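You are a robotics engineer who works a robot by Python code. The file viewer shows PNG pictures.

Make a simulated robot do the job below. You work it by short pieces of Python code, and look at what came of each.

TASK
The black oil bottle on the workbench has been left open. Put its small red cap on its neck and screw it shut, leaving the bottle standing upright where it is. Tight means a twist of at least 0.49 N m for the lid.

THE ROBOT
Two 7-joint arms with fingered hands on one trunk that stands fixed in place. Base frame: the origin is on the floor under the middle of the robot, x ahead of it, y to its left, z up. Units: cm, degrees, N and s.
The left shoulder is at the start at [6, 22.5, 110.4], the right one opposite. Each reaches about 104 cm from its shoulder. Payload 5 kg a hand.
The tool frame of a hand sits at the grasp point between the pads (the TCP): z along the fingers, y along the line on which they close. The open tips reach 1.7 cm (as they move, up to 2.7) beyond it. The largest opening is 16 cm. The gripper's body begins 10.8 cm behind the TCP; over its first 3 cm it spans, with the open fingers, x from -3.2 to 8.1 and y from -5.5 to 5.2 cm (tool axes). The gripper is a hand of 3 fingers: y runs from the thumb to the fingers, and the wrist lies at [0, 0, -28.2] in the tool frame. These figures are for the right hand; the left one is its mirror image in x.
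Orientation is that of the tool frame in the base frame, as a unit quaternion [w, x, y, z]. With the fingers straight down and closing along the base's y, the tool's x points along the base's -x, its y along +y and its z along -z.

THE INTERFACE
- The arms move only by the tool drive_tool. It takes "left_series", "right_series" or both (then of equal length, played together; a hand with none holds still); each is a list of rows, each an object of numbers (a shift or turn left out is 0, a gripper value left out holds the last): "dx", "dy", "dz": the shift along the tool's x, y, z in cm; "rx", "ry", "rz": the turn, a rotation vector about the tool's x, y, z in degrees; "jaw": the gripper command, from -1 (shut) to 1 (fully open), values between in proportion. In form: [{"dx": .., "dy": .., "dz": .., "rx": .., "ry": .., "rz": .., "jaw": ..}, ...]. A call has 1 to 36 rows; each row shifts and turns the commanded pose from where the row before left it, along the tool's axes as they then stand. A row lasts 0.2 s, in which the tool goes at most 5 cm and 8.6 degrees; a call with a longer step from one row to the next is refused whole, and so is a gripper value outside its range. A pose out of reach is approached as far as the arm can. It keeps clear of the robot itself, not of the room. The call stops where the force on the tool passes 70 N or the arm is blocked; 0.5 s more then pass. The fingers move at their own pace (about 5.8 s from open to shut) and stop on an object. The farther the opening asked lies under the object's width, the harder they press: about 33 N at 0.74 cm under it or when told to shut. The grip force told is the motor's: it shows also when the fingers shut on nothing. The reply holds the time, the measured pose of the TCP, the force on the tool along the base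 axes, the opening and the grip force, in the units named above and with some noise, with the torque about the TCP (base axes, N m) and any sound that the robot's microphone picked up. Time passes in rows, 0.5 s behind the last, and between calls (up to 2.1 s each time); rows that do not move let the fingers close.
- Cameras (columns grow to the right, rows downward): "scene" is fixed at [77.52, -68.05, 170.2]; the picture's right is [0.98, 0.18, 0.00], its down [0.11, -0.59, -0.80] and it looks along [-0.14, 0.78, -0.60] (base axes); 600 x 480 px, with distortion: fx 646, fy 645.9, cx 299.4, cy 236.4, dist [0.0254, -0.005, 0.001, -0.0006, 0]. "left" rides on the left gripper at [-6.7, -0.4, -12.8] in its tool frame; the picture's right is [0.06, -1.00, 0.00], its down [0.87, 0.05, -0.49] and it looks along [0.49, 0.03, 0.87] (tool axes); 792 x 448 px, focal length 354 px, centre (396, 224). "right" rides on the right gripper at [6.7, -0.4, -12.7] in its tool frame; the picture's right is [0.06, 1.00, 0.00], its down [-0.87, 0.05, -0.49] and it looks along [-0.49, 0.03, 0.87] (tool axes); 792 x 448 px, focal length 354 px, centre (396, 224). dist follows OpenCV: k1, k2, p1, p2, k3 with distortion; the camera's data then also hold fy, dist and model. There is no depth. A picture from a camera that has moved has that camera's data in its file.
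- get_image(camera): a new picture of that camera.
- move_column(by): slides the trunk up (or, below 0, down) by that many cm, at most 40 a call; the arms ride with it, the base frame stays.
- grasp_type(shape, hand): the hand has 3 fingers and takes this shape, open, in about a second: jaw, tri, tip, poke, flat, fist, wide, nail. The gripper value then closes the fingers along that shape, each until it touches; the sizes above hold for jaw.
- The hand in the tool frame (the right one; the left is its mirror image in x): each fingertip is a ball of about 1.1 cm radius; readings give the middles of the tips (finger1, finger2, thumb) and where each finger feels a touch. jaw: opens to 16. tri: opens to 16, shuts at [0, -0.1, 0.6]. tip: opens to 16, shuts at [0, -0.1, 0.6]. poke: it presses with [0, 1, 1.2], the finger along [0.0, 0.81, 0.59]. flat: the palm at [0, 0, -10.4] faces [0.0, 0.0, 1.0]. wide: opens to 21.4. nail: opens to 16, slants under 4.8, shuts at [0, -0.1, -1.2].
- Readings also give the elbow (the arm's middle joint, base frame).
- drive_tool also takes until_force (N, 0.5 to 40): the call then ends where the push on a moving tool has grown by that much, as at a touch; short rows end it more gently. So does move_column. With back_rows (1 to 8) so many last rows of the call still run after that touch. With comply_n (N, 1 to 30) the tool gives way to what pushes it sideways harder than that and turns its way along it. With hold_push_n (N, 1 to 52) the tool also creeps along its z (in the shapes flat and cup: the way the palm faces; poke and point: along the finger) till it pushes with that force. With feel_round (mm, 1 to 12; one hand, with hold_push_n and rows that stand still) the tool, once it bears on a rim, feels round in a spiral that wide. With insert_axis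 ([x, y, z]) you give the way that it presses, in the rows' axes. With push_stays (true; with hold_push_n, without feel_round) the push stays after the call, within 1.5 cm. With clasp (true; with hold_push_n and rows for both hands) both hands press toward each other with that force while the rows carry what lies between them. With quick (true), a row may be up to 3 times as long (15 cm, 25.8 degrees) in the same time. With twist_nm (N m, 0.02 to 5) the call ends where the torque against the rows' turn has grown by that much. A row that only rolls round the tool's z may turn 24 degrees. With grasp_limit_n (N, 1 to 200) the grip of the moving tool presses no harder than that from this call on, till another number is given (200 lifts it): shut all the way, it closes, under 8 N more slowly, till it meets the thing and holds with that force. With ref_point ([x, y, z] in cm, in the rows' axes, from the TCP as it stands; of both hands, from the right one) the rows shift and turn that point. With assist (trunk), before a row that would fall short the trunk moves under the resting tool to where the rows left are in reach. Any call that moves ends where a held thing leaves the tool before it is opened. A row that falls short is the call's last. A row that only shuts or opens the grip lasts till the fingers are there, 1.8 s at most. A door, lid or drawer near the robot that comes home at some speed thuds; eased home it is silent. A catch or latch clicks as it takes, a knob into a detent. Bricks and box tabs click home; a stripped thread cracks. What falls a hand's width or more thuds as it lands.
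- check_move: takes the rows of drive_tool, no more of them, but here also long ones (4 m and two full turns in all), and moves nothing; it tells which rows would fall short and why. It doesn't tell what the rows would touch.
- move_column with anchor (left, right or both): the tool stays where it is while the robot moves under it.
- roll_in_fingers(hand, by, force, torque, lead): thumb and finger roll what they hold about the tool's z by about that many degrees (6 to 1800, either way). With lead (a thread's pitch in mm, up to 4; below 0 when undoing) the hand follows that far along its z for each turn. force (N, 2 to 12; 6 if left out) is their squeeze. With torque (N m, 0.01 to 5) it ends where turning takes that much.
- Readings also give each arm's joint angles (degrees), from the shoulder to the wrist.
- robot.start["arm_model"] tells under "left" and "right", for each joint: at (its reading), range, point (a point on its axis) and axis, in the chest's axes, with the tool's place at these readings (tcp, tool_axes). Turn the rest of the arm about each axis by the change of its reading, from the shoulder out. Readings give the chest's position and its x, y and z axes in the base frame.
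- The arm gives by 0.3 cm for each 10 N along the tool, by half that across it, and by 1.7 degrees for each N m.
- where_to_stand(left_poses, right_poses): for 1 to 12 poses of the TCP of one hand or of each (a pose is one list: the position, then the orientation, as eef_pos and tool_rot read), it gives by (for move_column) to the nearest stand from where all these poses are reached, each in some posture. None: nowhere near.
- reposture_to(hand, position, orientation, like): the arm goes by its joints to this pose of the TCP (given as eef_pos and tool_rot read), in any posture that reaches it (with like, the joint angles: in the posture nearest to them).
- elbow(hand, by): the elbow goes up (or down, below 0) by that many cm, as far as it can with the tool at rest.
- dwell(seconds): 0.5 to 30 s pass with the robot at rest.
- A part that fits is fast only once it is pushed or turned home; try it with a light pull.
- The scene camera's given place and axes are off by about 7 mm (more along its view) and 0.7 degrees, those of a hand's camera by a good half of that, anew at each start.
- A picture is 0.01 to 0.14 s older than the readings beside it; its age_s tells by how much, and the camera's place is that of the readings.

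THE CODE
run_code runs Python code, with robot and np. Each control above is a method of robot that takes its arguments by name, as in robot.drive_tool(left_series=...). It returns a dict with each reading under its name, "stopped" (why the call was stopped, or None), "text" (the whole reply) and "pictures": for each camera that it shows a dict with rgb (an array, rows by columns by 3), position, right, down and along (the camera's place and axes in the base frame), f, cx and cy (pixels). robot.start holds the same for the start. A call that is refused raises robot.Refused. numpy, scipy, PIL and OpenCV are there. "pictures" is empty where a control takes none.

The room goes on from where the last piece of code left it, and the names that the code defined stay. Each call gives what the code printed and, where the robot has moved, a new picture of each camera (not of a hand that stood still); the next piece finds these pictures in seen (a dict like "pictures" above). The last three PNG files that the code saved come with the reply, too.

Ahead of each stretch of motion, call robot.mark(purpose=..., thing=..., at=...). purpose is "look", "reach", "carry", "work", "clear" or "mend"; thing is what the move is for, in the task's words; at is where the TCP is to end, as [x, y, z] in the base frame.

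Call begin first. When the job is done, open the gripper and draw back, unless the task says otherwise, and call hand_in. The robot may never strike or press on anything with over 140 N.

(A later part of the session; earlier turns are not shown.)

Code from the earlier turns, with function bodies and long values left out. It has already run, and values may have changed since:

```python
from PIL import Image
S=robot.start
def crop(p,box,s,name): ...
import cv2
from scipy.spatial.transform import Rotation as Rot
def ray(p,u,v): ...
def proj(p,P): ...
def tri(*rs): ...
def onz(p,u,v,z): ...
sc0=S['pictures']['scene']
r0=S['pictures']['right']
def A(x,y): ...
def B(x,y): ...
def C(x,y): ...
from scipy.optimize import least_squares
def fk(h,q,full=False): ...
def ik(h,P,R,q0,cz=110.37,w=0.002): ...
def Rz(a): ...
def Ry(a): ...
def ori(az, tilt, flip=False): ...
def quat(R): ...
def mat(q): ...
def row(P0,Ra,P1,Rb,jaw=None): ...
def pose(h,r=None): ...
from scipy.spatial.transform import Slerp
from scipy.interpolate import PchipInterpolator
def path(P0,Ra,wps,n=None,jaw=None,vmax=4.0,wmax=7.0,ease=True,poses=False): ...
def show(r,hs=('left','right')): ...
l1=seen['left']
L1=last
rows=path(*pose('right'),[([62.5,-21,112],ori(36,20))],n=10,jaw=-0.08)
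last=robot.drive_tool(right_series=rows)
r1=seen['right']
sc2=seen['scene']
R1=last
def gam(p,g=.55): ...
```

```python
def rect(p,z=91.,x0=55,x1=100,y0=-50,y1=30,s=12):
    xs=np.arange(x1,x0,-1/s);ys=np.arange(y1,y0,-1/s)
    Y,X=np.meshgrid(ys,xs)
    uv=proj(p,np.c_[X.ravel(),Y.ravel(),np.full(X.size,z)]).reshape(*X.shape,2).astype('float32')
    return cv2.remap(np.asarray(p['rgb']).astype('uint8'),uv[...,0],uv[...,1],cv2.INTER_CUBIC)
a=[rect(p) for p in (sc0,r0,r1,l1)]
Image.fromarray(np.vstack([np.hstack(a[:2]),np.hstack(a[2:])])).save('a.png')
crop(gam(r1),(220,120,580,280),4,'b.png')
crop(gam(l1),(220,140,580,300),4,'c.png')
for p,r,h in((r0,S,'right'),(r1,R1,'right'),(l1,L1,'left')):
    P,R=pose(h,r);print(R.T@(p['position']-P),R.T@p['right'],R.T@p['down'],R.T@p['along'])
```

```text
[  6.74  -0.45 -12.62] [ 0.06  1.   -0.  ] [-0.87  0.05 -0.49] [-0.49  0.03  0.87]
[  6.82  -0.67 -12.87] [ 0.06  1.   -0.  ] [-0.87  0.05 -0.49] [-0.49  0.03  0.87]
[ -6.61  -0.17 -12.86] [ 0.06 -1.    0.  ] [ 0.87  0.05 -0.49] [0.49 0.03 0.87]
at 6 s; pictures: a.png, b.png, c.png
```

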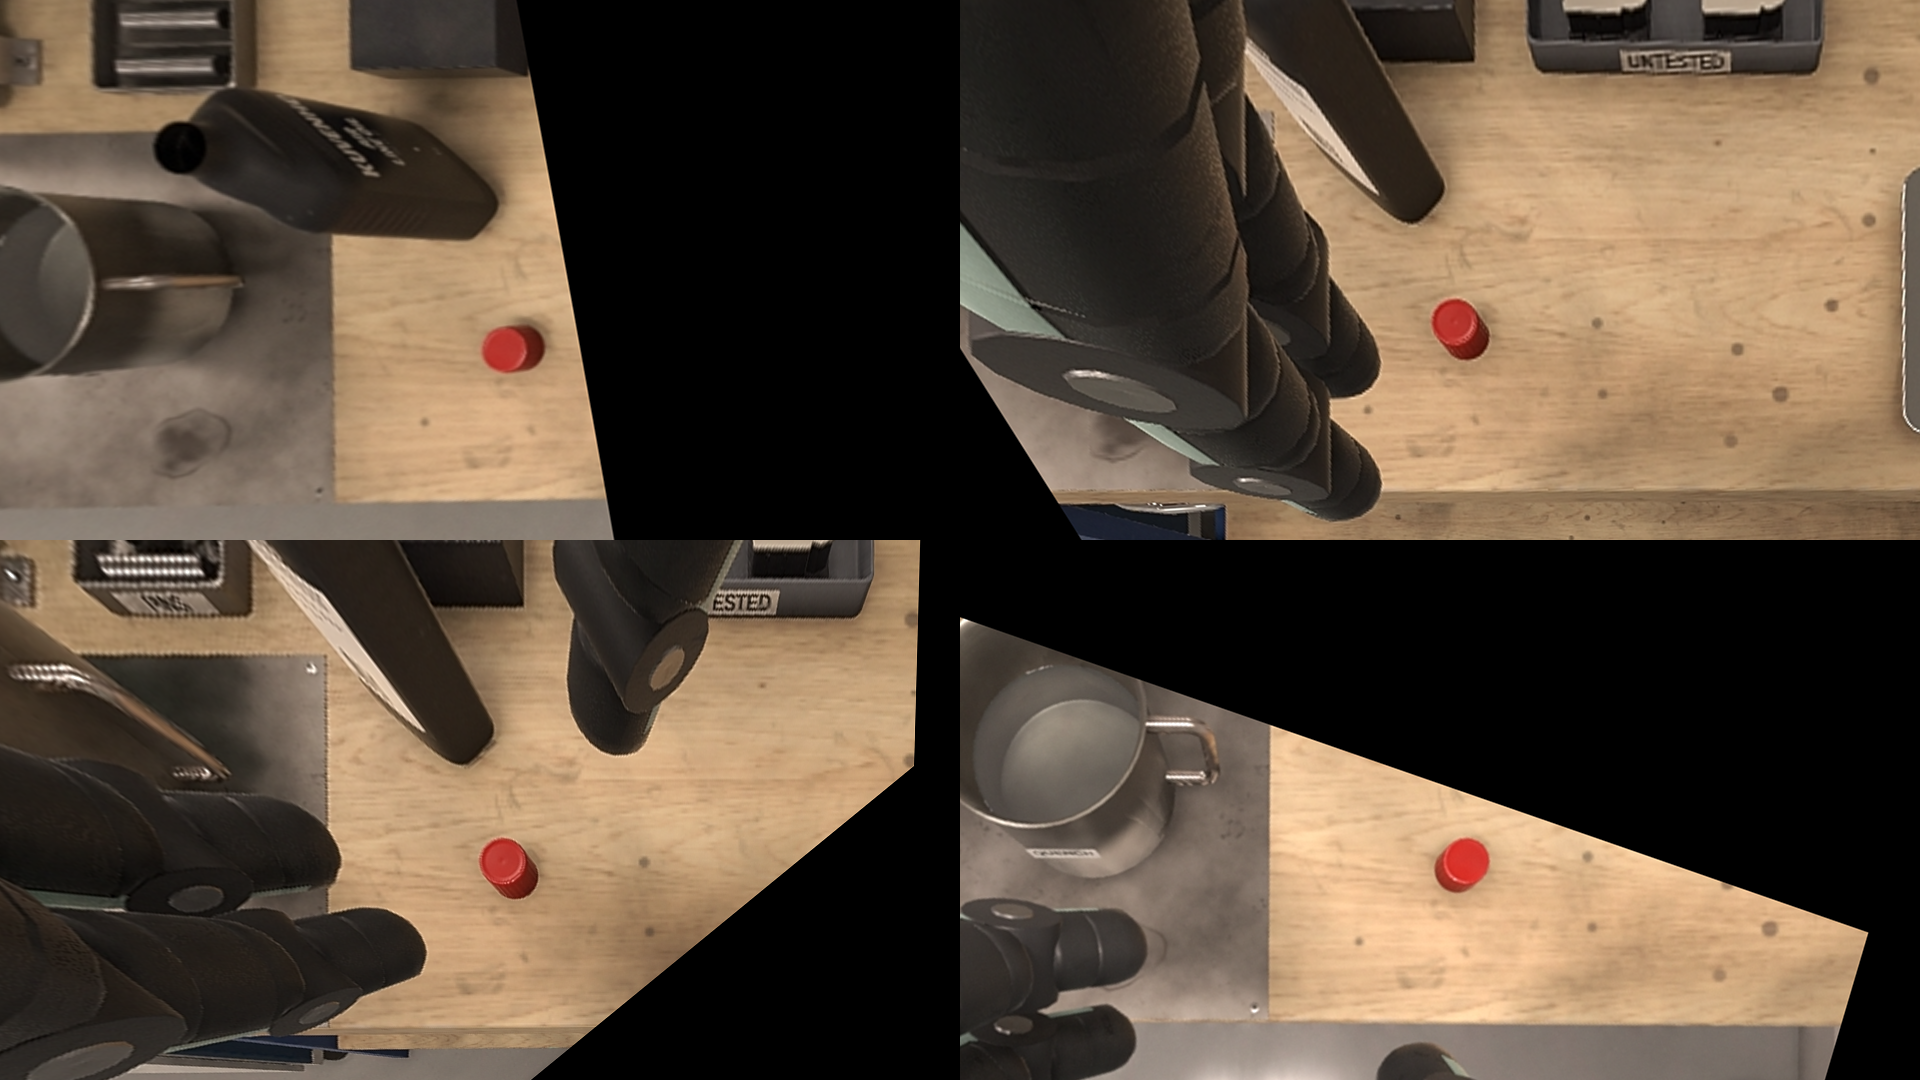

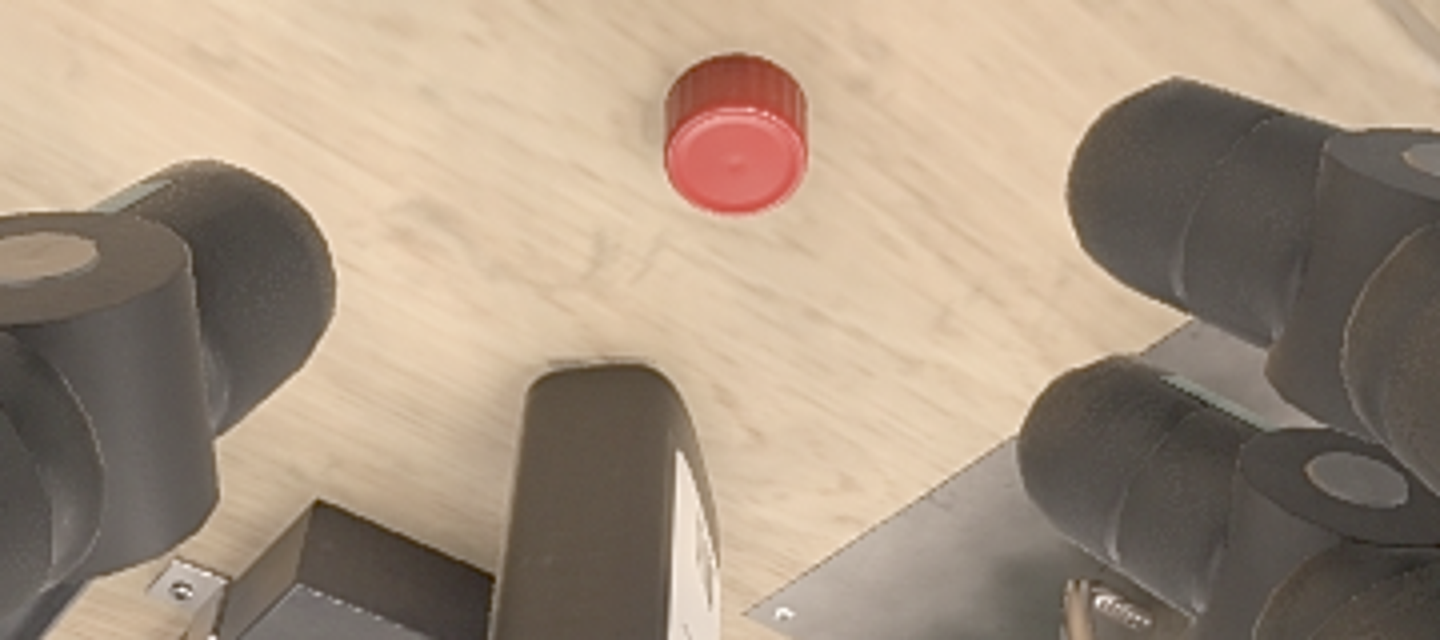

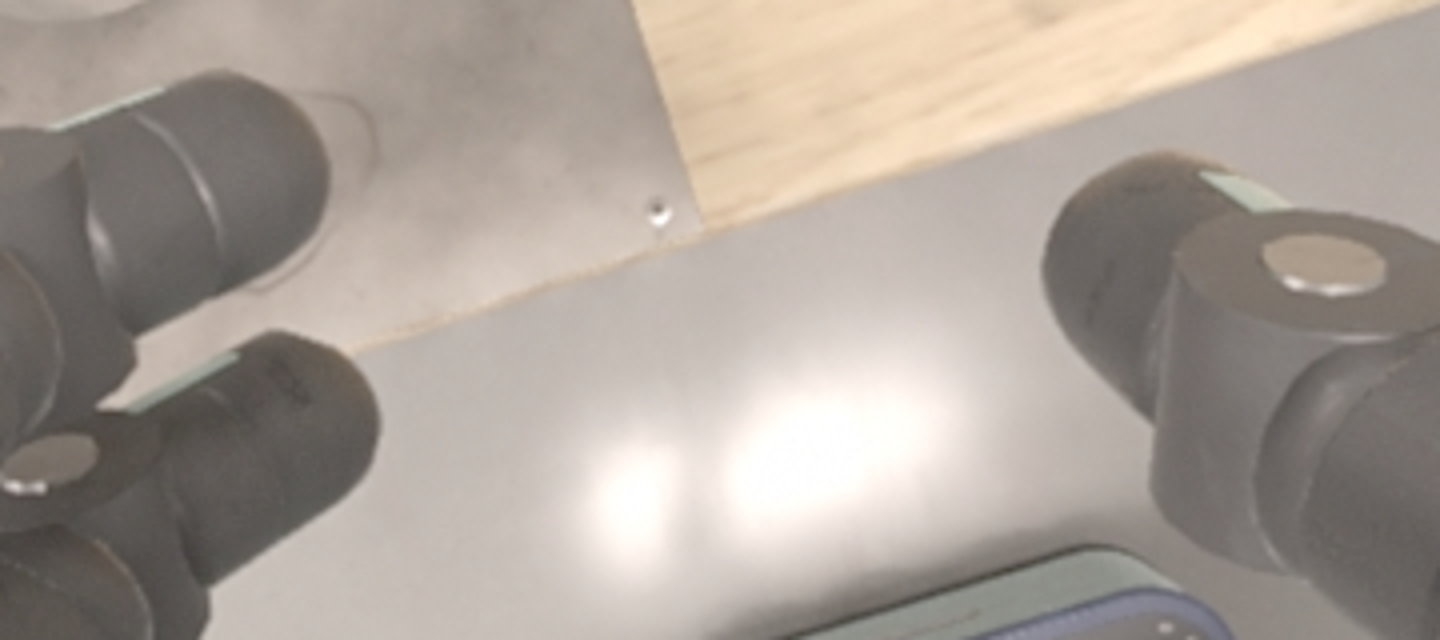

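```python
def hp(im):
    g=cv2.cvtColor(im,cv2.COLOR_RGB2GRAY).astype('float32')
    g=np.log(g+5);return cv2.GaussianBlur(g,(0,0),2)-cv2.GaussianBlur(g,(0,0),8)
def wood(im):
    f=cv2.GaussianBlur(im,(0,0),1.5).astype(float)
    m=(f[...,0]>110)&(f[...,0]>1.25*f[...,2])&(f[...,1]>.68*f[...,0])
    m=cv2.morphologyEx(m.astype('uint8'),cv2.MORPH_CLOSE,np.ones((15,15)))
    return cv2.erode(m,np.ones((25,25)))>0
def matches(pa,pb,z=91.,thr=.75,w=26,sr=30):
    A_,B_=rect(pa,z),rect(pb,z);ha,hb=hp(A_),hp(B_);ma,mb=wood(A_),wood(B_);out=[]
    W=lambda r,c:[100-r/12,30-c/12,z]
    for r in range(w+sr,A_.shape[0]-w-sr,24):
        for c in range(w+sr,A_.shape[1]-w-sr,24):
            if not ma[r-w:r+w+1,c-w:c+w+1].all():continue
            cc=cv2.matchTemplate(hb[r-w-sr:r+w+sr+1,c-w-sr:c+w+sr+1],ha[r-w:r+w+1,c-w:c+w+1],cv2.TM_CCOEFF_NORMED)
            i,j=np.unravel_index(cc.argmax(),cc.shape)
            if cc[i,j]<thr or min(i,j)<4 or max(i,j)>2*sr-4:continue
            if cc[i,j]-(cc[i,j-4]+cc[i,j+4])/2<.06:continue
            r2,c2=r+i-sr,c+j-sr
            if not mb[r2-w:r2+w+1,c2-w:c2+w+1].all():continue
            di=.5*(cc[i-1,j]-cc[i+1,j])/(cc[i-1,j]-2*cc[i,j]+cc[i+1,j]);dj=.5*(cc[i,j-1]-cc[i,j+1])/(cc[i,j-1]-2*cc[i,j]+cc[i,j+1])
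            out.append(np.r_[proj(pa,W(r,c))[0],proj(pb,W(r2+di,c2+dj))[0]])
    return np.array(out)
V=dict(sc=(sc0,'s'),r0=(r0,'r'),r1=(r1,'r'),l1=(l1,'l'))
import itertools
M={}
for a,b in itertools.combinations(V,2):
    m=matches(V[a][0],V[b][0]);print(a,b,len(m))
    if len(m):M[a,b]=m
def adj(p,m,e=None):
    Rc=np.array([p['right'],p['down'],p['along']]).T
    if e is not None:m=m+e
    q=dict(p);q['position']=p['position']+Rc@m[:3];Rn=Rc@Rot.from_rotvec(np.radians(m[3:])).as_matrix()
    q['right'],q['down'],q['along']=Rn.T;return q
def rays(p,uv):
    uv=np.atleast_2d(uv).astype(float)
    if 'dist' in p:
        K=np.array([[p['f'],0,p['cx']],[0,p['fy'],p['cy']],[0,0,1]]);xy=cv2.undistortPoints(uv[:,None].copy(),K,np.array(p['dist']))[:,0]
    else:xy=(uv-[p['cx'],p['cy']])/p['f']
    d=np.c_[xy,np.ones(len(xy))]@np.array([p['right'],p['down'],p['along']]);return d/np.linalg.norm(d,axis=1)[:,None]
def onzs(p,uv,z):
    d=rays(p,uv);return p['position']+d*((z-p['position'][2])/d[:,2])[:,None]
PT=dict(cap=dict(sc=A(217,750),r0=B(326,238),r1=(375+404/14-.5,125+500/14-.5),l1=(465+422/14-.5,20+362/14-.5)),
        neck=dict(sc=A(815,165),r1=(320+226/5-.5,200+970/5-.5)))
def ba(verbose=True):
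    vs=list(V);ps=list(PT)
    def un(x):
        mo=dict(s=x[0:6],r=x[6:12],l=x[12:18]);z=x[18];k=19
        es={v:x[k+6*i:k+6*i+6] for i,v in enumerate(vs)};k+=6*len(vs)
        pts={n:x[k+3*i:k+3*i+3] for i,n in enumerate(ps)}
        return mo,z,es,pts,{v:adj(V[v][0],mo[V[v][1]],es[v]) for v in vs}
    def f(x):
        mo,z,es,pts,cam=un(x)
        r=[mo['s']/[.5,.5,.9,.5,.5,.5],mo['r']/[.25,.25,.4,.3,.3,.3],mo['l']/[.25,.25,.4,.3,.3,.3]]
        r+=[es[v]/[.08,.08,.08,.08,.08,.08] for v in vs]
        for n in ps:
            for v,uv in PT[n].items():r.append((proj(cam[v],pts[n])[0]-uv)/.4)
        for (a,b),m in M.items():r.append((proj(cam[b],onzs(cam[a],m[:,:2],z))-m[:,2:]).ravel()/.7)
        for g in EXTRA:r.append(g(mo,z,pts,cam))
        return np.concatenate(r)
    x0=np.r_[np.zeros(18),91,np.zeros(6*len(vs)),np.concatenate([tri(*[ray(V[v][0],*uv) for v,uv in PT[n].items()])[0] for n in ps])]
    s=least_squares(f,x0,loss='soft_l1',f_scale=2)
    mo,z,es,pts,cam=un(s.x);sd=np.sqrt(np.diag(np.linalg.inv(s.jac.T@s.jac)))
    if verbose:print('rms',np.sqrt((s.fun**2).mean()),'z',z,sd[18]);print(mo);print(es);print(pts,sd[-3*len(ps):])
    return mo,z,pts,cam
EXTRA=[]
mo,zt,pts,cam=ba()
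for v,r,h in(('r1',R1,'right'),('l1',L1,'left')):
    P,R=pose(h,r);T=P+np.array(r[h+'_fingertips'])@R.T
    print(v,(proj(V[v][0],T)+.5-[220,120 if h=='right' else 140])*4,(proj(cam[v],T)+.5-[220,120 if h=='right' else 140])*4,4*354*1.1/((T-cam[v]['position'])@cam[v]['along']))
    print('scene',proj(cam['sc'],T))
crop(gam(sc2),(190,160,290,260),9,'a.png');crop(gam(sc2),(190,370,290,470),9,'b.png')
```

```text
sc r0 8
sc r1 15
sc l1 33
r0 r1 81
r0 l1 48
r1 l1 23
rms 0.4705026064776518 z 89.72031581801015 0.4070029085463466
{'s': array([ 0.36, -0.24, -0.15,  0.02,  1.14,  0.25]), 'r': array([ 0.32,  0.36,  0.51,  0.17, -0.52,  0.03]), 'l': array([ 0.31, -0.11,  0.22, -0.03, -0.02, -0.35])}
{'sc': array([ 0.01, -0.01, -0.  ,  0.  ,  0.02,  0.01]), 'r0': array([-0.07,  0.04, -0.02, -0.02, -0.02,  0.01]), 'r1': array([ 0.11, -0.01,  0.04,  0.03, -0.01, -0.01]), 'l1': array([ 0.03, -0.01,  0.01, -0.  , -0.  , -0.02])}
{'cap': array([ 72.99, -12.01,  91.87]), 'neck': array([ 87.25,  -5.25, 110.85])} [0.21 0.22 0.4  0.29 0.26 0.31]
r1 [[1194.41  243.89]
 [1139.22  495.67]
 [ 269.47  335.51]] [[1184.16  206.29]
 [1129.48  472.04]
 [ 224.25  303.84]] [112.19 101.08 108.69]
scene [[203.72 368.24]
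 [225.54 353.91]
 [245.21 419.62]]
l1 [[ 262.47  148.99]
 [ 309.8   400.3 ]
 [1204.48  235.48]] [[ 223.49  153.61]
 [ 273.77  408.15]
 [1180.96  247.52]] [110.28  99.83 107.86]
scene [[261.93 194.73]
 [246.38 198.14]
 [220.54 231.67]]
at 6 s; pictures: a.png, b.png
```

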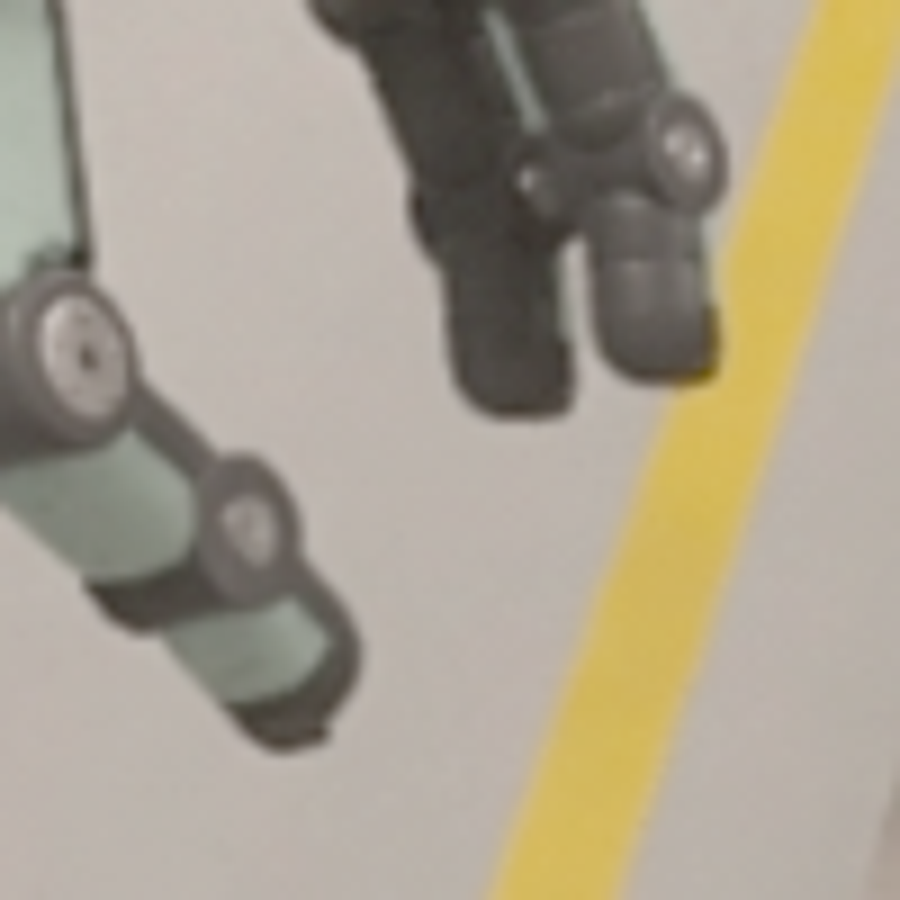

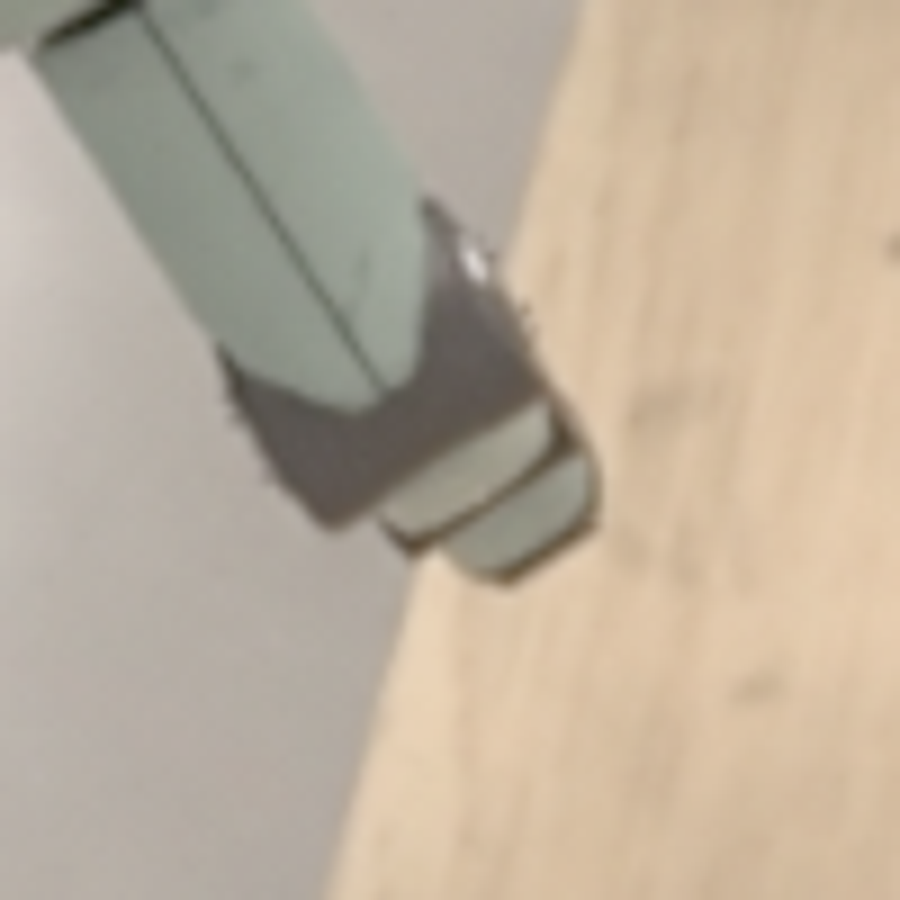

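```python
def tipsW(h,r):
    P,R=pose(h,r);return P+np.array(r[h+'_fingertips'])@R.T
TR,TL=tipsW('right',R1),tipsW('left',L1)
oR=np.array([[1183,194],[1121,458],[222,280]])/4-.5+[220,120]
oL=np.array([[214,178],[277,430],[1154,262]])/4-.5+[220,140]
oS=np.array([[262.3,195.1],[246.2,198.9],[222.3,233.4]])
EXTRA=[lambda mo,z,pts,cam:np.r_[(proj(cam['r1'],TR)-oR).ravel()/3,(proj(cam['l1'],TL)-oL).ravel()/3,(proj(cam['sc'],TL)-oS).ravel()/1.5]]
mo,zt,pts,cam=ba()
# cap silhouette fit
def redmask(p,box,s=8):
    im=np.asarray(Image.fromarray(np.asarray(p['rgb']).astype('uint8')).crop(box).resize(((box[2]-box[0])*s,(box[3]-box[1])*s),Image.BICUBIC)).astype(float)
    m=(im[...,1]<.58*im[...,0])&(im[...,0]>45)
    c=max(cv2.findContours(m.astype('uint8'),cv2.RETR_EXTERNAL,cv2.CHAIN_APPROX_NONE)[0],key=len)[:,0]
    return (c+.5)/s-.5+box[:2]
th=np.linspace(0,2*np.pi,120,endpoint=False);circ=np.c_[np.cos(th),np.sin(th),0*th];D=circ[::3,:2]
sil=dict(r1=redmask(r1,(375,125,435,185)),l1=redmask(l1,(465,20,525,80)),r0=redmask(r0,(500,220,550,270)),sc=redmask(sc0,(300,420,345,470)))
def cyl(c,r,h,R=np.eye(3)):return np.vstack([circ*(r-.1),circ*r-[0,0,.12],circ*r-[0,0,h]])@R.T+c
def f(x):return np.concatenate([(proj(cam[v],cyl(x[:3],x[3],x[4]))@D.T).max(0)-(sil[v]@D.T).max(0) for v in sil])
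s=least_squares(f,[*pts['cap'],1.85,2.2]);print('cap',s.x,np.sqrt((s.fun**2).mean()))
zn=pts['neck'][2]
print('neck dia',np.linalg.norm(onz(cam['sc'],*A(750,160),zn)-onz(cam['sc'],*A(880,170),zn)),np.linalg.norm(onz(cam['r1'],320+146/5-.5,200+967/5-.5,zn)-onz(cam['r1'],320+307/5-.5,200+972/5-.5,zn)))
a=[rect(cam[v],zt,75,100,-17,8,24) for v in ('sc','r0','r1')]
for i in a:cv2.circle(i,(int((8-pts['neck'][1])*24),int((100-pts['neck'][0])*24)),4,(0,255,0),-1)
Image.fromarray(gam(dict(rgb=np.hstack(a)))['rgb'].astype('uint8')).save('a.png')
print('handle top outer',tri(ray(cam['l1'],292,20),ray(cam['sc'],*C(758,606))))
print('handle at rim',tri(ray(cam['l1'],252,27),ray(cam['sc'],*C(760,583))))
for z in(100,101,102):print(z,onz(cam['sc'],*C(768,520),z),onz(cam['sc'],*C(683,520),z),onz(cam['l1'],251,30,z),onz(cam['l1'],190,124,z))
```

```text
rms 0.47765895626591226 z 90.13580401566169 0.14040441203396323
{'s': array([ 0.22, -0.35,  0.08,  0.02,  1.19,  0.23]), 'r': array([ 0.36,  0.5 ,  0.43,  0.13, -0.54,  0.02]), 'l': array([ 0.43, -0.28,  0.01, -0.18, -0.02, -0.34])}
{'sc': array([ 0.01, -0.01,  0.  ,  0.  ,  0.02,  0.01]), 'r0': array([-0.04,  0.03, -0.01, -0.01, -0.  ,  0.02]), 'r1': array([ 0.08,  0.01,  0.02,  0.02, -0.02, -0.02]), 'l1': array([ 0.03, -0.03,  0.  , -0.01, -0.  , -0.02])}
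{'cap': array([ 72.93, -12.07,  92.27]), 'neck': array([ 87.1 ,  -5.35, 111.14])} [0.1  0.1  0.14 0.14 0.15 0.12]
cap [ 72.93 -12.05  92.28   1.89   2.19] 0.1496336939571349
neck dia 3.324578774826064 3.3207641390455676
handle top outer (array([ 78.51,   8.12, 100.56]), [0.47, 0.47])
handle at rim (array([ 78.84,  11.7 , 100.22]), [0.02, 0.02])
100 [ 79.06  20.24 100.  ] [ 71.81  18.99 100.  ] [ 78.73  11.92 100.  ] [ 72.27  20.29 100.  ]
101 [ 79.04  18.99 101.  ] [ 71.9   17.76 101.  ] [ 78.11  11.66 101.  ] [ 71.83  19.78 101.  ]
102 [ 79.02  17.74 102.  ] [ 71.98  16.53 102.  ] [ 77.48  11.4  102.  ] [ 71.4   19.27 102.  ]
at 6 s; pictures: a.png
```

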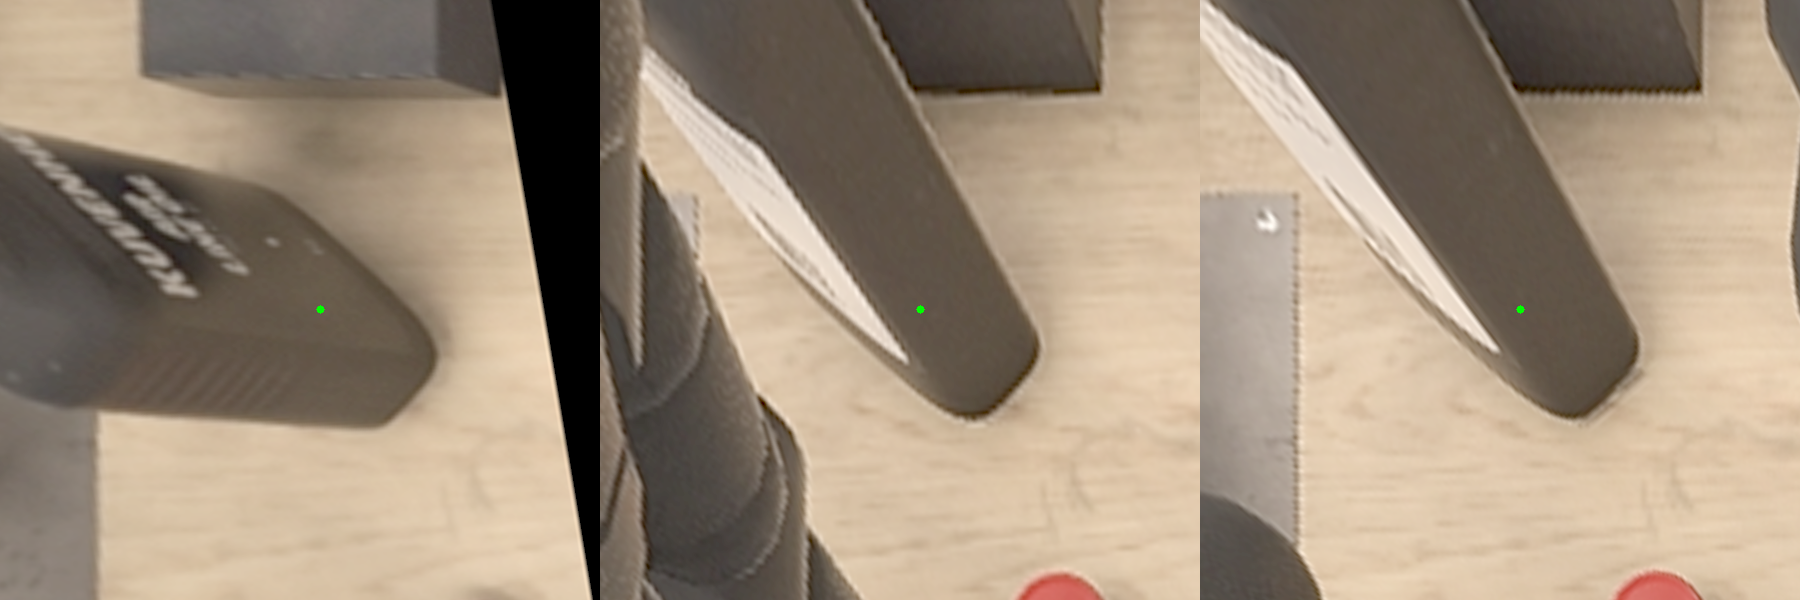

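```python
print('probe',tri(ray(cam['r1'],300,360),ray(cam['sc'],546,384)))
G=np.array([0,.13,.6]);Rp=ori(33,24)
capc=np.array([72.93,-12.05,90.1])
Pg=capc+[0,0,1.76]-Rp@G;print(Pg)
robot.mark(purpose="reach",thing="small red cap",at=[float(v) for v in Pg])
rows=path(*pose('right'),[(Pg-4*Rp[:,2],Rp)],n=9,jaw=-0.22)
print(robot.check_move(right_series=rows)['text'])
last=robot.drive_tool(right_series=rows);show(last,('right',))
```

```text
probe (array([101.35,  -7.06, 104.18]), [0.13, 0.13])
[ 72.8  -12.29  92.41]
every row is in reach
right fingertips at the last pose, as now bent (base frame): [[67.9, -10.0, 95.0], [70.2, -8.5, 96.2], [74.2, -17.2, 95.7]]
t 8.5 stopped: None
  right_eef_pos: [71.41, -13.35, 96.17]
  right_tool_rot: [0.199, -0.281, 0.937, 0.059]
  right_wrist_force: [-0.1, -0.3, 0.9]
  right_moment: [-0.03, 0.01, 0.01]
  right_finger_gap: 6.3
  right_grasp_force: 0.1
  right_shape: jaw
  right_fingertips: [[1.44, 4.14, 0.55], [-1.49, 4.14, 0.68], [-0.02, -4.31, 0.47]]
  right_joint angles: [-1.2, 36.7, 8.0, 94.5, -34.6, 37.3, -110.4]
  right_elbow: [33.15, -31.72, 138.66]
  right joints allow a turn about the tool's z of: [360.0, -80.0]
  trunk travel left (down, up): [-49.2, 9.8]
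  chest position: [-0.02, -0.02, 110.37]
at 8 s; pictures: scene, right
```

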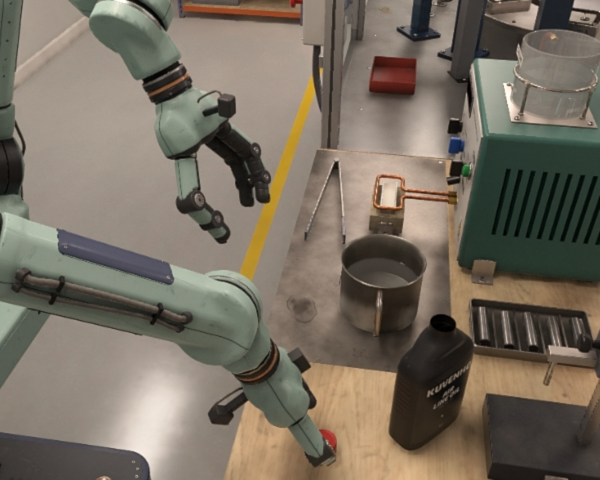

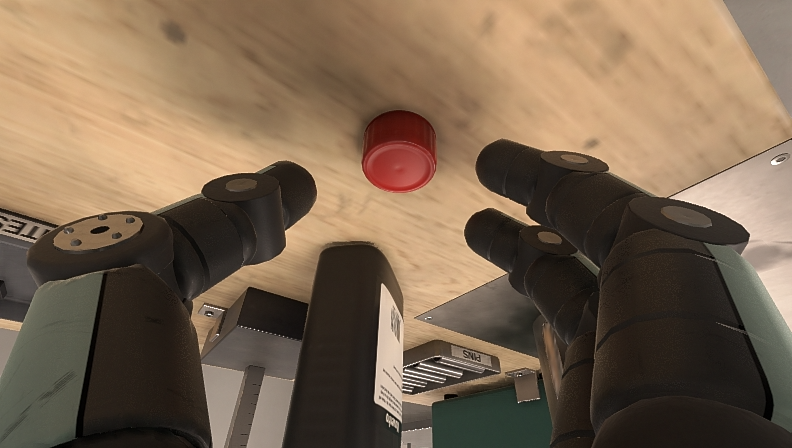

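```python
r2=seen['right'];R2=last
V['r2']=(r2,'r');cam['r2']=adj(r2,mo['r'])
for a in('r0','r1','l1'):
    m=matches(cam[a],cam['r2'],zt,sr=14);print(a,len(m))
    if len(m):M['r2',a]=m[:,[2,3,0,1]]
mo,zt,pts,cam=ba()
def redmask(p,box,s=8):
    im=np.asarray(Image.fromarray(np.asarray(p['rgb']).astype('uint8')).crop(box).resize(((box[2]-box[0])*s,(box[3]-box[1])*s),Image.BICUBIC)).astype(float)
    m=(im[...,1]<.5*im[...,0])&(im[...,0]>35)
    c=max(cv2.findContours(m.astype('uint8'),cv2.RETR_EXTERNAL,cv2.CHAIN_APPROX_NONE)[0],key=len)[:,0]
    return (c+.5)/s-.5+box[:2]
sil['r2']=redmask(r2,(350,100,450,205))
s=least_squares(f,[*pts['cap'],1.85,2.2]);print('cap',s.x,np.sqrt((s.fun**2).mean()));capx=s.x
def over(p,box,s,Ps,name,g=.6):
    im=np.asarray(Image.fromarray(gam(p,g)['rgb'].astype('uint8')).crop(box).resize(((box[2]-box[0])*s,(box[3]-box[1])*s),Image.BICUBIC)).copy()
    for u,v in (proj(p,Ps)+.5-box[:2])*s:cv2.circle(im,(int(u),int(v)),1,(0,255,0),-1)
    Image.fromarray(im).save(name)
over(cam['r2'],(250,90,550,280),4,np.vstack([cyl(capx[:3],*capx[3:]),tipsW('right',R2)]),'a.png')
P,R=pose('right');print(R.T@(r2['position']-P),R.T@(capx[:3]-[0,0,.45]-P))
print(fk('right',R2['right_joint angles'])[0]+[0,0,110.37],P,Pg-4*Rp[:,2])
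```

```text
r0 5
r1 5
l1 0
rms 0.46786309089101924 z 90.09859511600001 0.12667338744312312
{'s': array([ 0.25, -0.36,  0.01,  0.02,  1.17,  0.21]), 'r': array([ 0.33,  0.51,  0.41,  0.13, -0.53,  0.01]), 'l': array([ 0.42, -0.28, -0.  , -0.19, -0.02, -0.36])}
{'sc': array([ 0.01, -0.01,  0.  ,  0.  ,  0.02,  0.01]), 'r0': array([-0.04,  0.02, -0.01, -0.01,  0.  ,  0.01]), 'r1': array([ 0.1 ,  0.  ,  0.03,  0.04, -0.01, -0.03]), 'l1': array([ 0.03, -0.03, -0.  , -0.01, -0.  , -0.02]), 'r2': array([-0.02,  0.02, -0.01, -0.02, -0.02,  0.02])}
{'cap': array([ 72.94, -12.07,  92.23]), 'neck': array([ 87.12,  -5.33, 111.13])} [0.09 0.1  0.13 0.13 0.15 0.12]
cap [ 72.94 -12.06  92.21   1.9    2.17] 0.261297681687262
[  6.79  -0.45 -12.7 ] [-0.03  0.24  4.84]
[ 71.42 -13.29  96.1 ] [ 71.41 -13.35  96.17] [ 71.43 -13.18  96.06]
at 8 s; pictures: a.png
```

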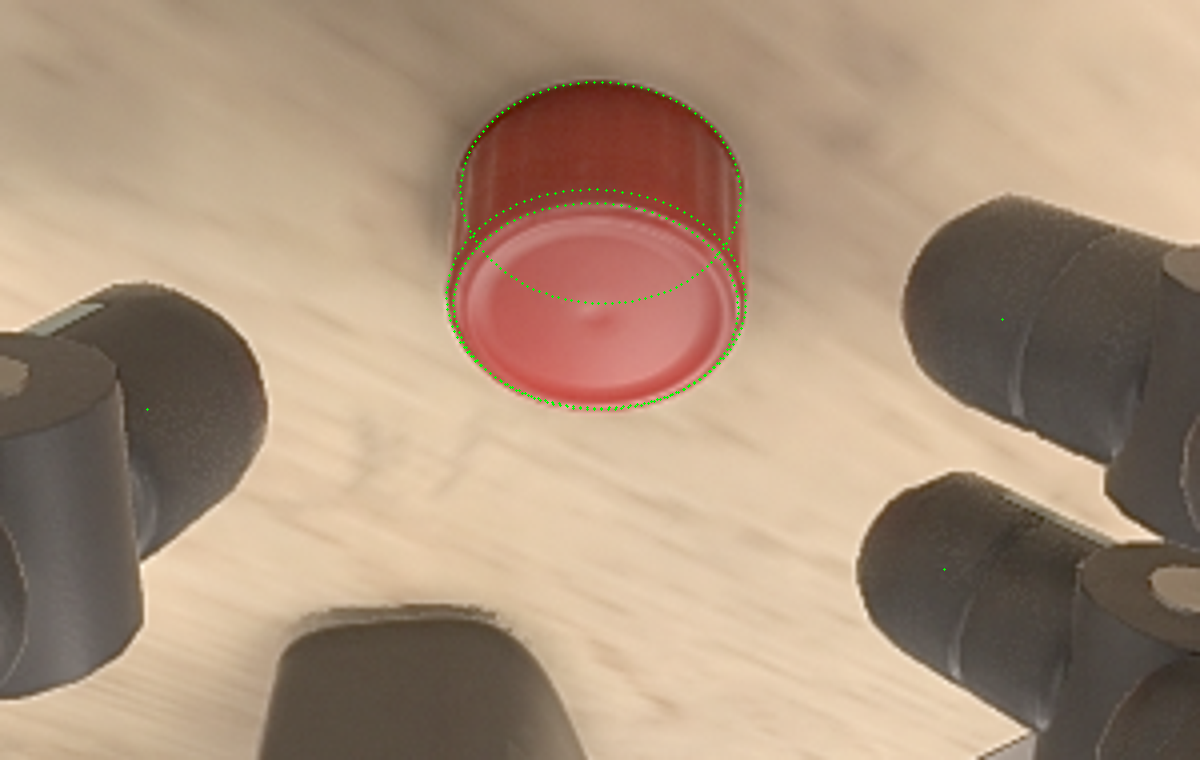

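```python
def pose(h,r=None):
    r=r or last
    pf=fk(h,r[h+'_joint angles'])[0]+np.array(r['chest position'])*[0,0,1]
    return .6*pf+.4*np.array(r[h+'_eef_pos'],float),mat(r[h+'_tool_rot'])
capc=np.array([72.94,-12.06,90.06]);Pg=capc+[0,0,1.72]-Rp@G
P,R=pose('right')
rows=path(P,R,[(Pg+[0,0,.5],Rp)],n=5,jaw=-0.32)+path(Pg+[0,0,.5],Rp,[(Pg,Rp)],n=4,ease=False)
last=robot.drive_tool(right_series=rows,until_force=3);show(last,('right',));print(pose('right')[0],Pg,tipsW('right',last))
```

```text
t 11.0 stopped: None
  right_eef_pos: [72.81, -12.27, 92.55]
  right_tool_rot: [0.2, -0.275, 0.938, 0.059]
  right_wrist_force: [1.3, 1.1, 1.4]
  right_moment: [0.07, 0.03, -0.02]
  right_finger_gap: 5.43
  right_grasp_force: 0.1
  right_shape: jaw
  right_fingertips: [[1.49, 3.72, 0.55], [-1.48, 3.8, 0.61], [0.01, -3.92, 0.49]]
  right_touch: [[2.12, 3.81, 1.77], -, -]
  right_joint angles: [-1.8, 41.3, 6.7, 92.7, -35.1, 33.8, -107.6]
  right_elbow: [35.32, -30.63, 136.63]
  right joints allow a turn about the tool's z of: [360.0, -80.0]
  trunk travel left (down, up): [-49.2, 9.8]
  chest position: [-0.01, -0.02, 110.38]
[ 72.83 -12.3   92.54] [ 72.81 -12.3   92.33] [[ 69.86  -9.78  91.44]
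 [ 72.12  -8.24  92.59]
 [ 75.1  -15.5   92.09]]
at 11 s; pictures: scene, right
```

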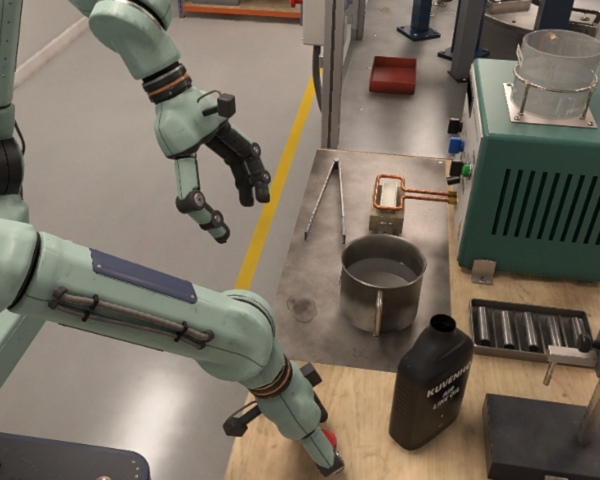

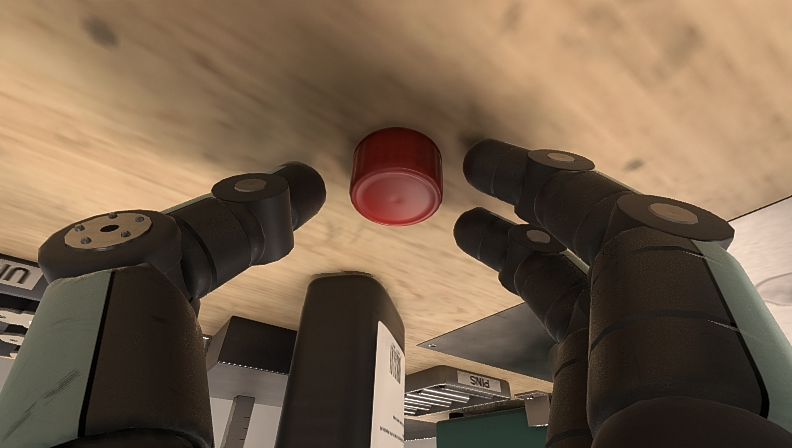

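```python
r3=seen['right'];R3=last
P,R=pose('right')
fw=np.array([np.cos(np.radians(33)),np.sin(np.radians(33)),0])
Rq=Rot.from_rotvec(fw*np.radians(4)).as_matrix()@ori(33,23.3)
c1=np.array([2.12,3.3,1.77]);Pq=P+R@c1-Rq@c1
Pq[:2]=capc[:2]-(Rq@G)[:2];Pq[2]-=.03
print(Pq,Pq+np.array([[1.5,2.8,.56],[-1.5,2.8,.6],[0,-2.85,.48]])@Rq.T)
rows=path(P,R,[(Pq,Rq)],n=2,jaw=-0.68,ease=False)+[dict(jaw=-0.68)]*3
last=robot.drive_tool(right_series=rows);show(last,('right',));print(pose('right')[0],tipsW('right',last))
```

```text
[ 72.83 -12.33  92.26] [[ 70.3  -10.55  91.35]
 [ 72.67  -9.11  92.5 ]
 [ 74.52 -14.59  91.62]]
t 12.5 stopped: None
  right_eef_pos: [72.87, -12.24, 92.39]
  right_tool_rot: [0.187, -0.274, 0.939, 0.09]
  right_wrist_force: [-0.3, 0.9, 3.3]
  right_mean force: [0.15, 0.82, 3.08]
  right_moment: [0.1, 0.03, 0.0]
  right_finger_gap: 3.44
  right_grasp_force: 33.1
  right_shape: jaw
  right_fingertips: [[1.54, 2.57, 0.55], [-1.51, 2.5, 0.53], [-0.03, -2.41, 0.29]]
  right_touch: [[1.26, 1.93, 0.58], [-1.14, 2.0, 0.83], [-0.02, -1.6, 0.18]]
  right_joint angles: [2.3, 42.5, 10.8, 90.2, -32.5, 37.5, -112.9]
  right_elbow: [35.96, -31.99, 135.52]
  right joints allow a turn about the tool's z of: [360.0, -70.0]
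  trunk travel left (down, up): [-49.2, 9.8]
  chest position: [-0.02, -0.02, 110.37]
[ 72.86 -12.27  92.35] [[ 70.42 -10.72  91.4 ]
 [ 72.83  -9.32  92.64]
 [ 74.29 -14.19  91.94]]
at 12 s; pictures: scene, right
```

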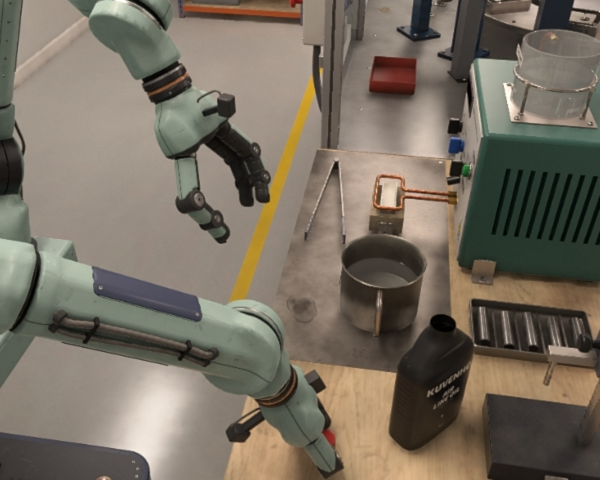

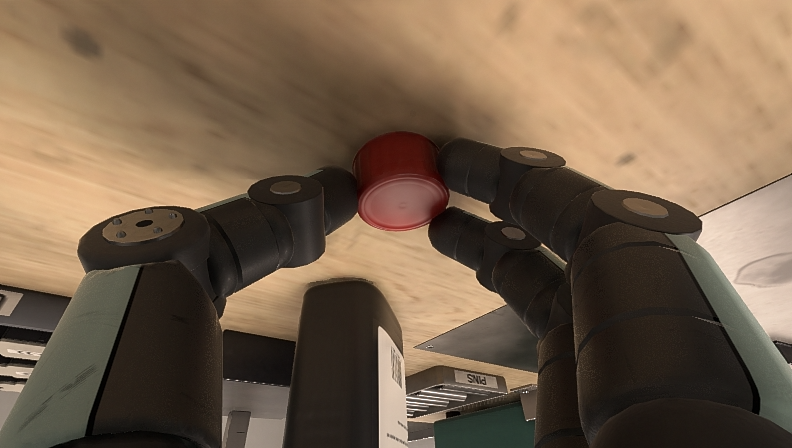

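```python
r4=seen['right'];R4=last
robot.mark(purpose="carry",thing="small red cap",at=[87.0,-5.6,113.6])
last=robot.move_column(by=9.6);show(last)
r5=robot.get_image(camera='right')['pictures']['right'];R5=last
crop(gam(r4,.5),(335,115,465,245),7,'a.png');crop(gam(r5,.5),(335,115,465,245),7,'b.png')
```

```text
t 14.2 stopped: None
  left_eef_pos: [57.99, 3.92, 128.65]
  left_tool_rot: [0.238, 0.127, 0.962, -0.033]
  left_wrist_force: [0.1, -0.6, -0.1]
  left_moment: [-0.02, 0.01, -0.04]
  left_finger_gap: 7.19
  left_grasp_force: 0.1
  left_shape: tip
  left_fingertips: [[-1.51, 4.68, 0.57], [1.49, 4.8, 0.57], [-0.01, -4.91, 0.45]]
  left_joint angles: [-36.1, 13.8, -3.6, 101.7, -46.1, 59.6, 103.5]
  left_elbow: [16.78, 28.18, 158.31]
  right_eef_pos: [72.9, -12.22, 101.72]
  right_tool_rot: [0.186, -0.274, 0.939, 0.089]
  right_wrist_force: [-0.7, -0.5, -0.9]
  right_moment: [-0.01, -0.01, 0.03]
  right_finger_gap: 3.4
  right_grasp_force: 23.5
  right_shape: jaw
  right_fingertips: [[1.54, 2.57, 0.55], [-1.51, 2.61, 0.61], [-0.08, -2.55, 0.24]]
  right_touch: [[1.1, 1.93, 0.63], [-1.19, 1.9, 0.91], [0.03, -1.56, 0.35]]
  right_joint angles: [1.8, 42.7, 10.1, 90.2, -32.1, 37.3, -113.0]
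  right_elbow: [35.98, -31.82, 145.07]
  trunk travel left (down, up): [-58.8, 0.2]
  chest position: [0.05, 0.04, 119.97]
at 14 s; pictures: scene, right, left, a.png, b.png
```

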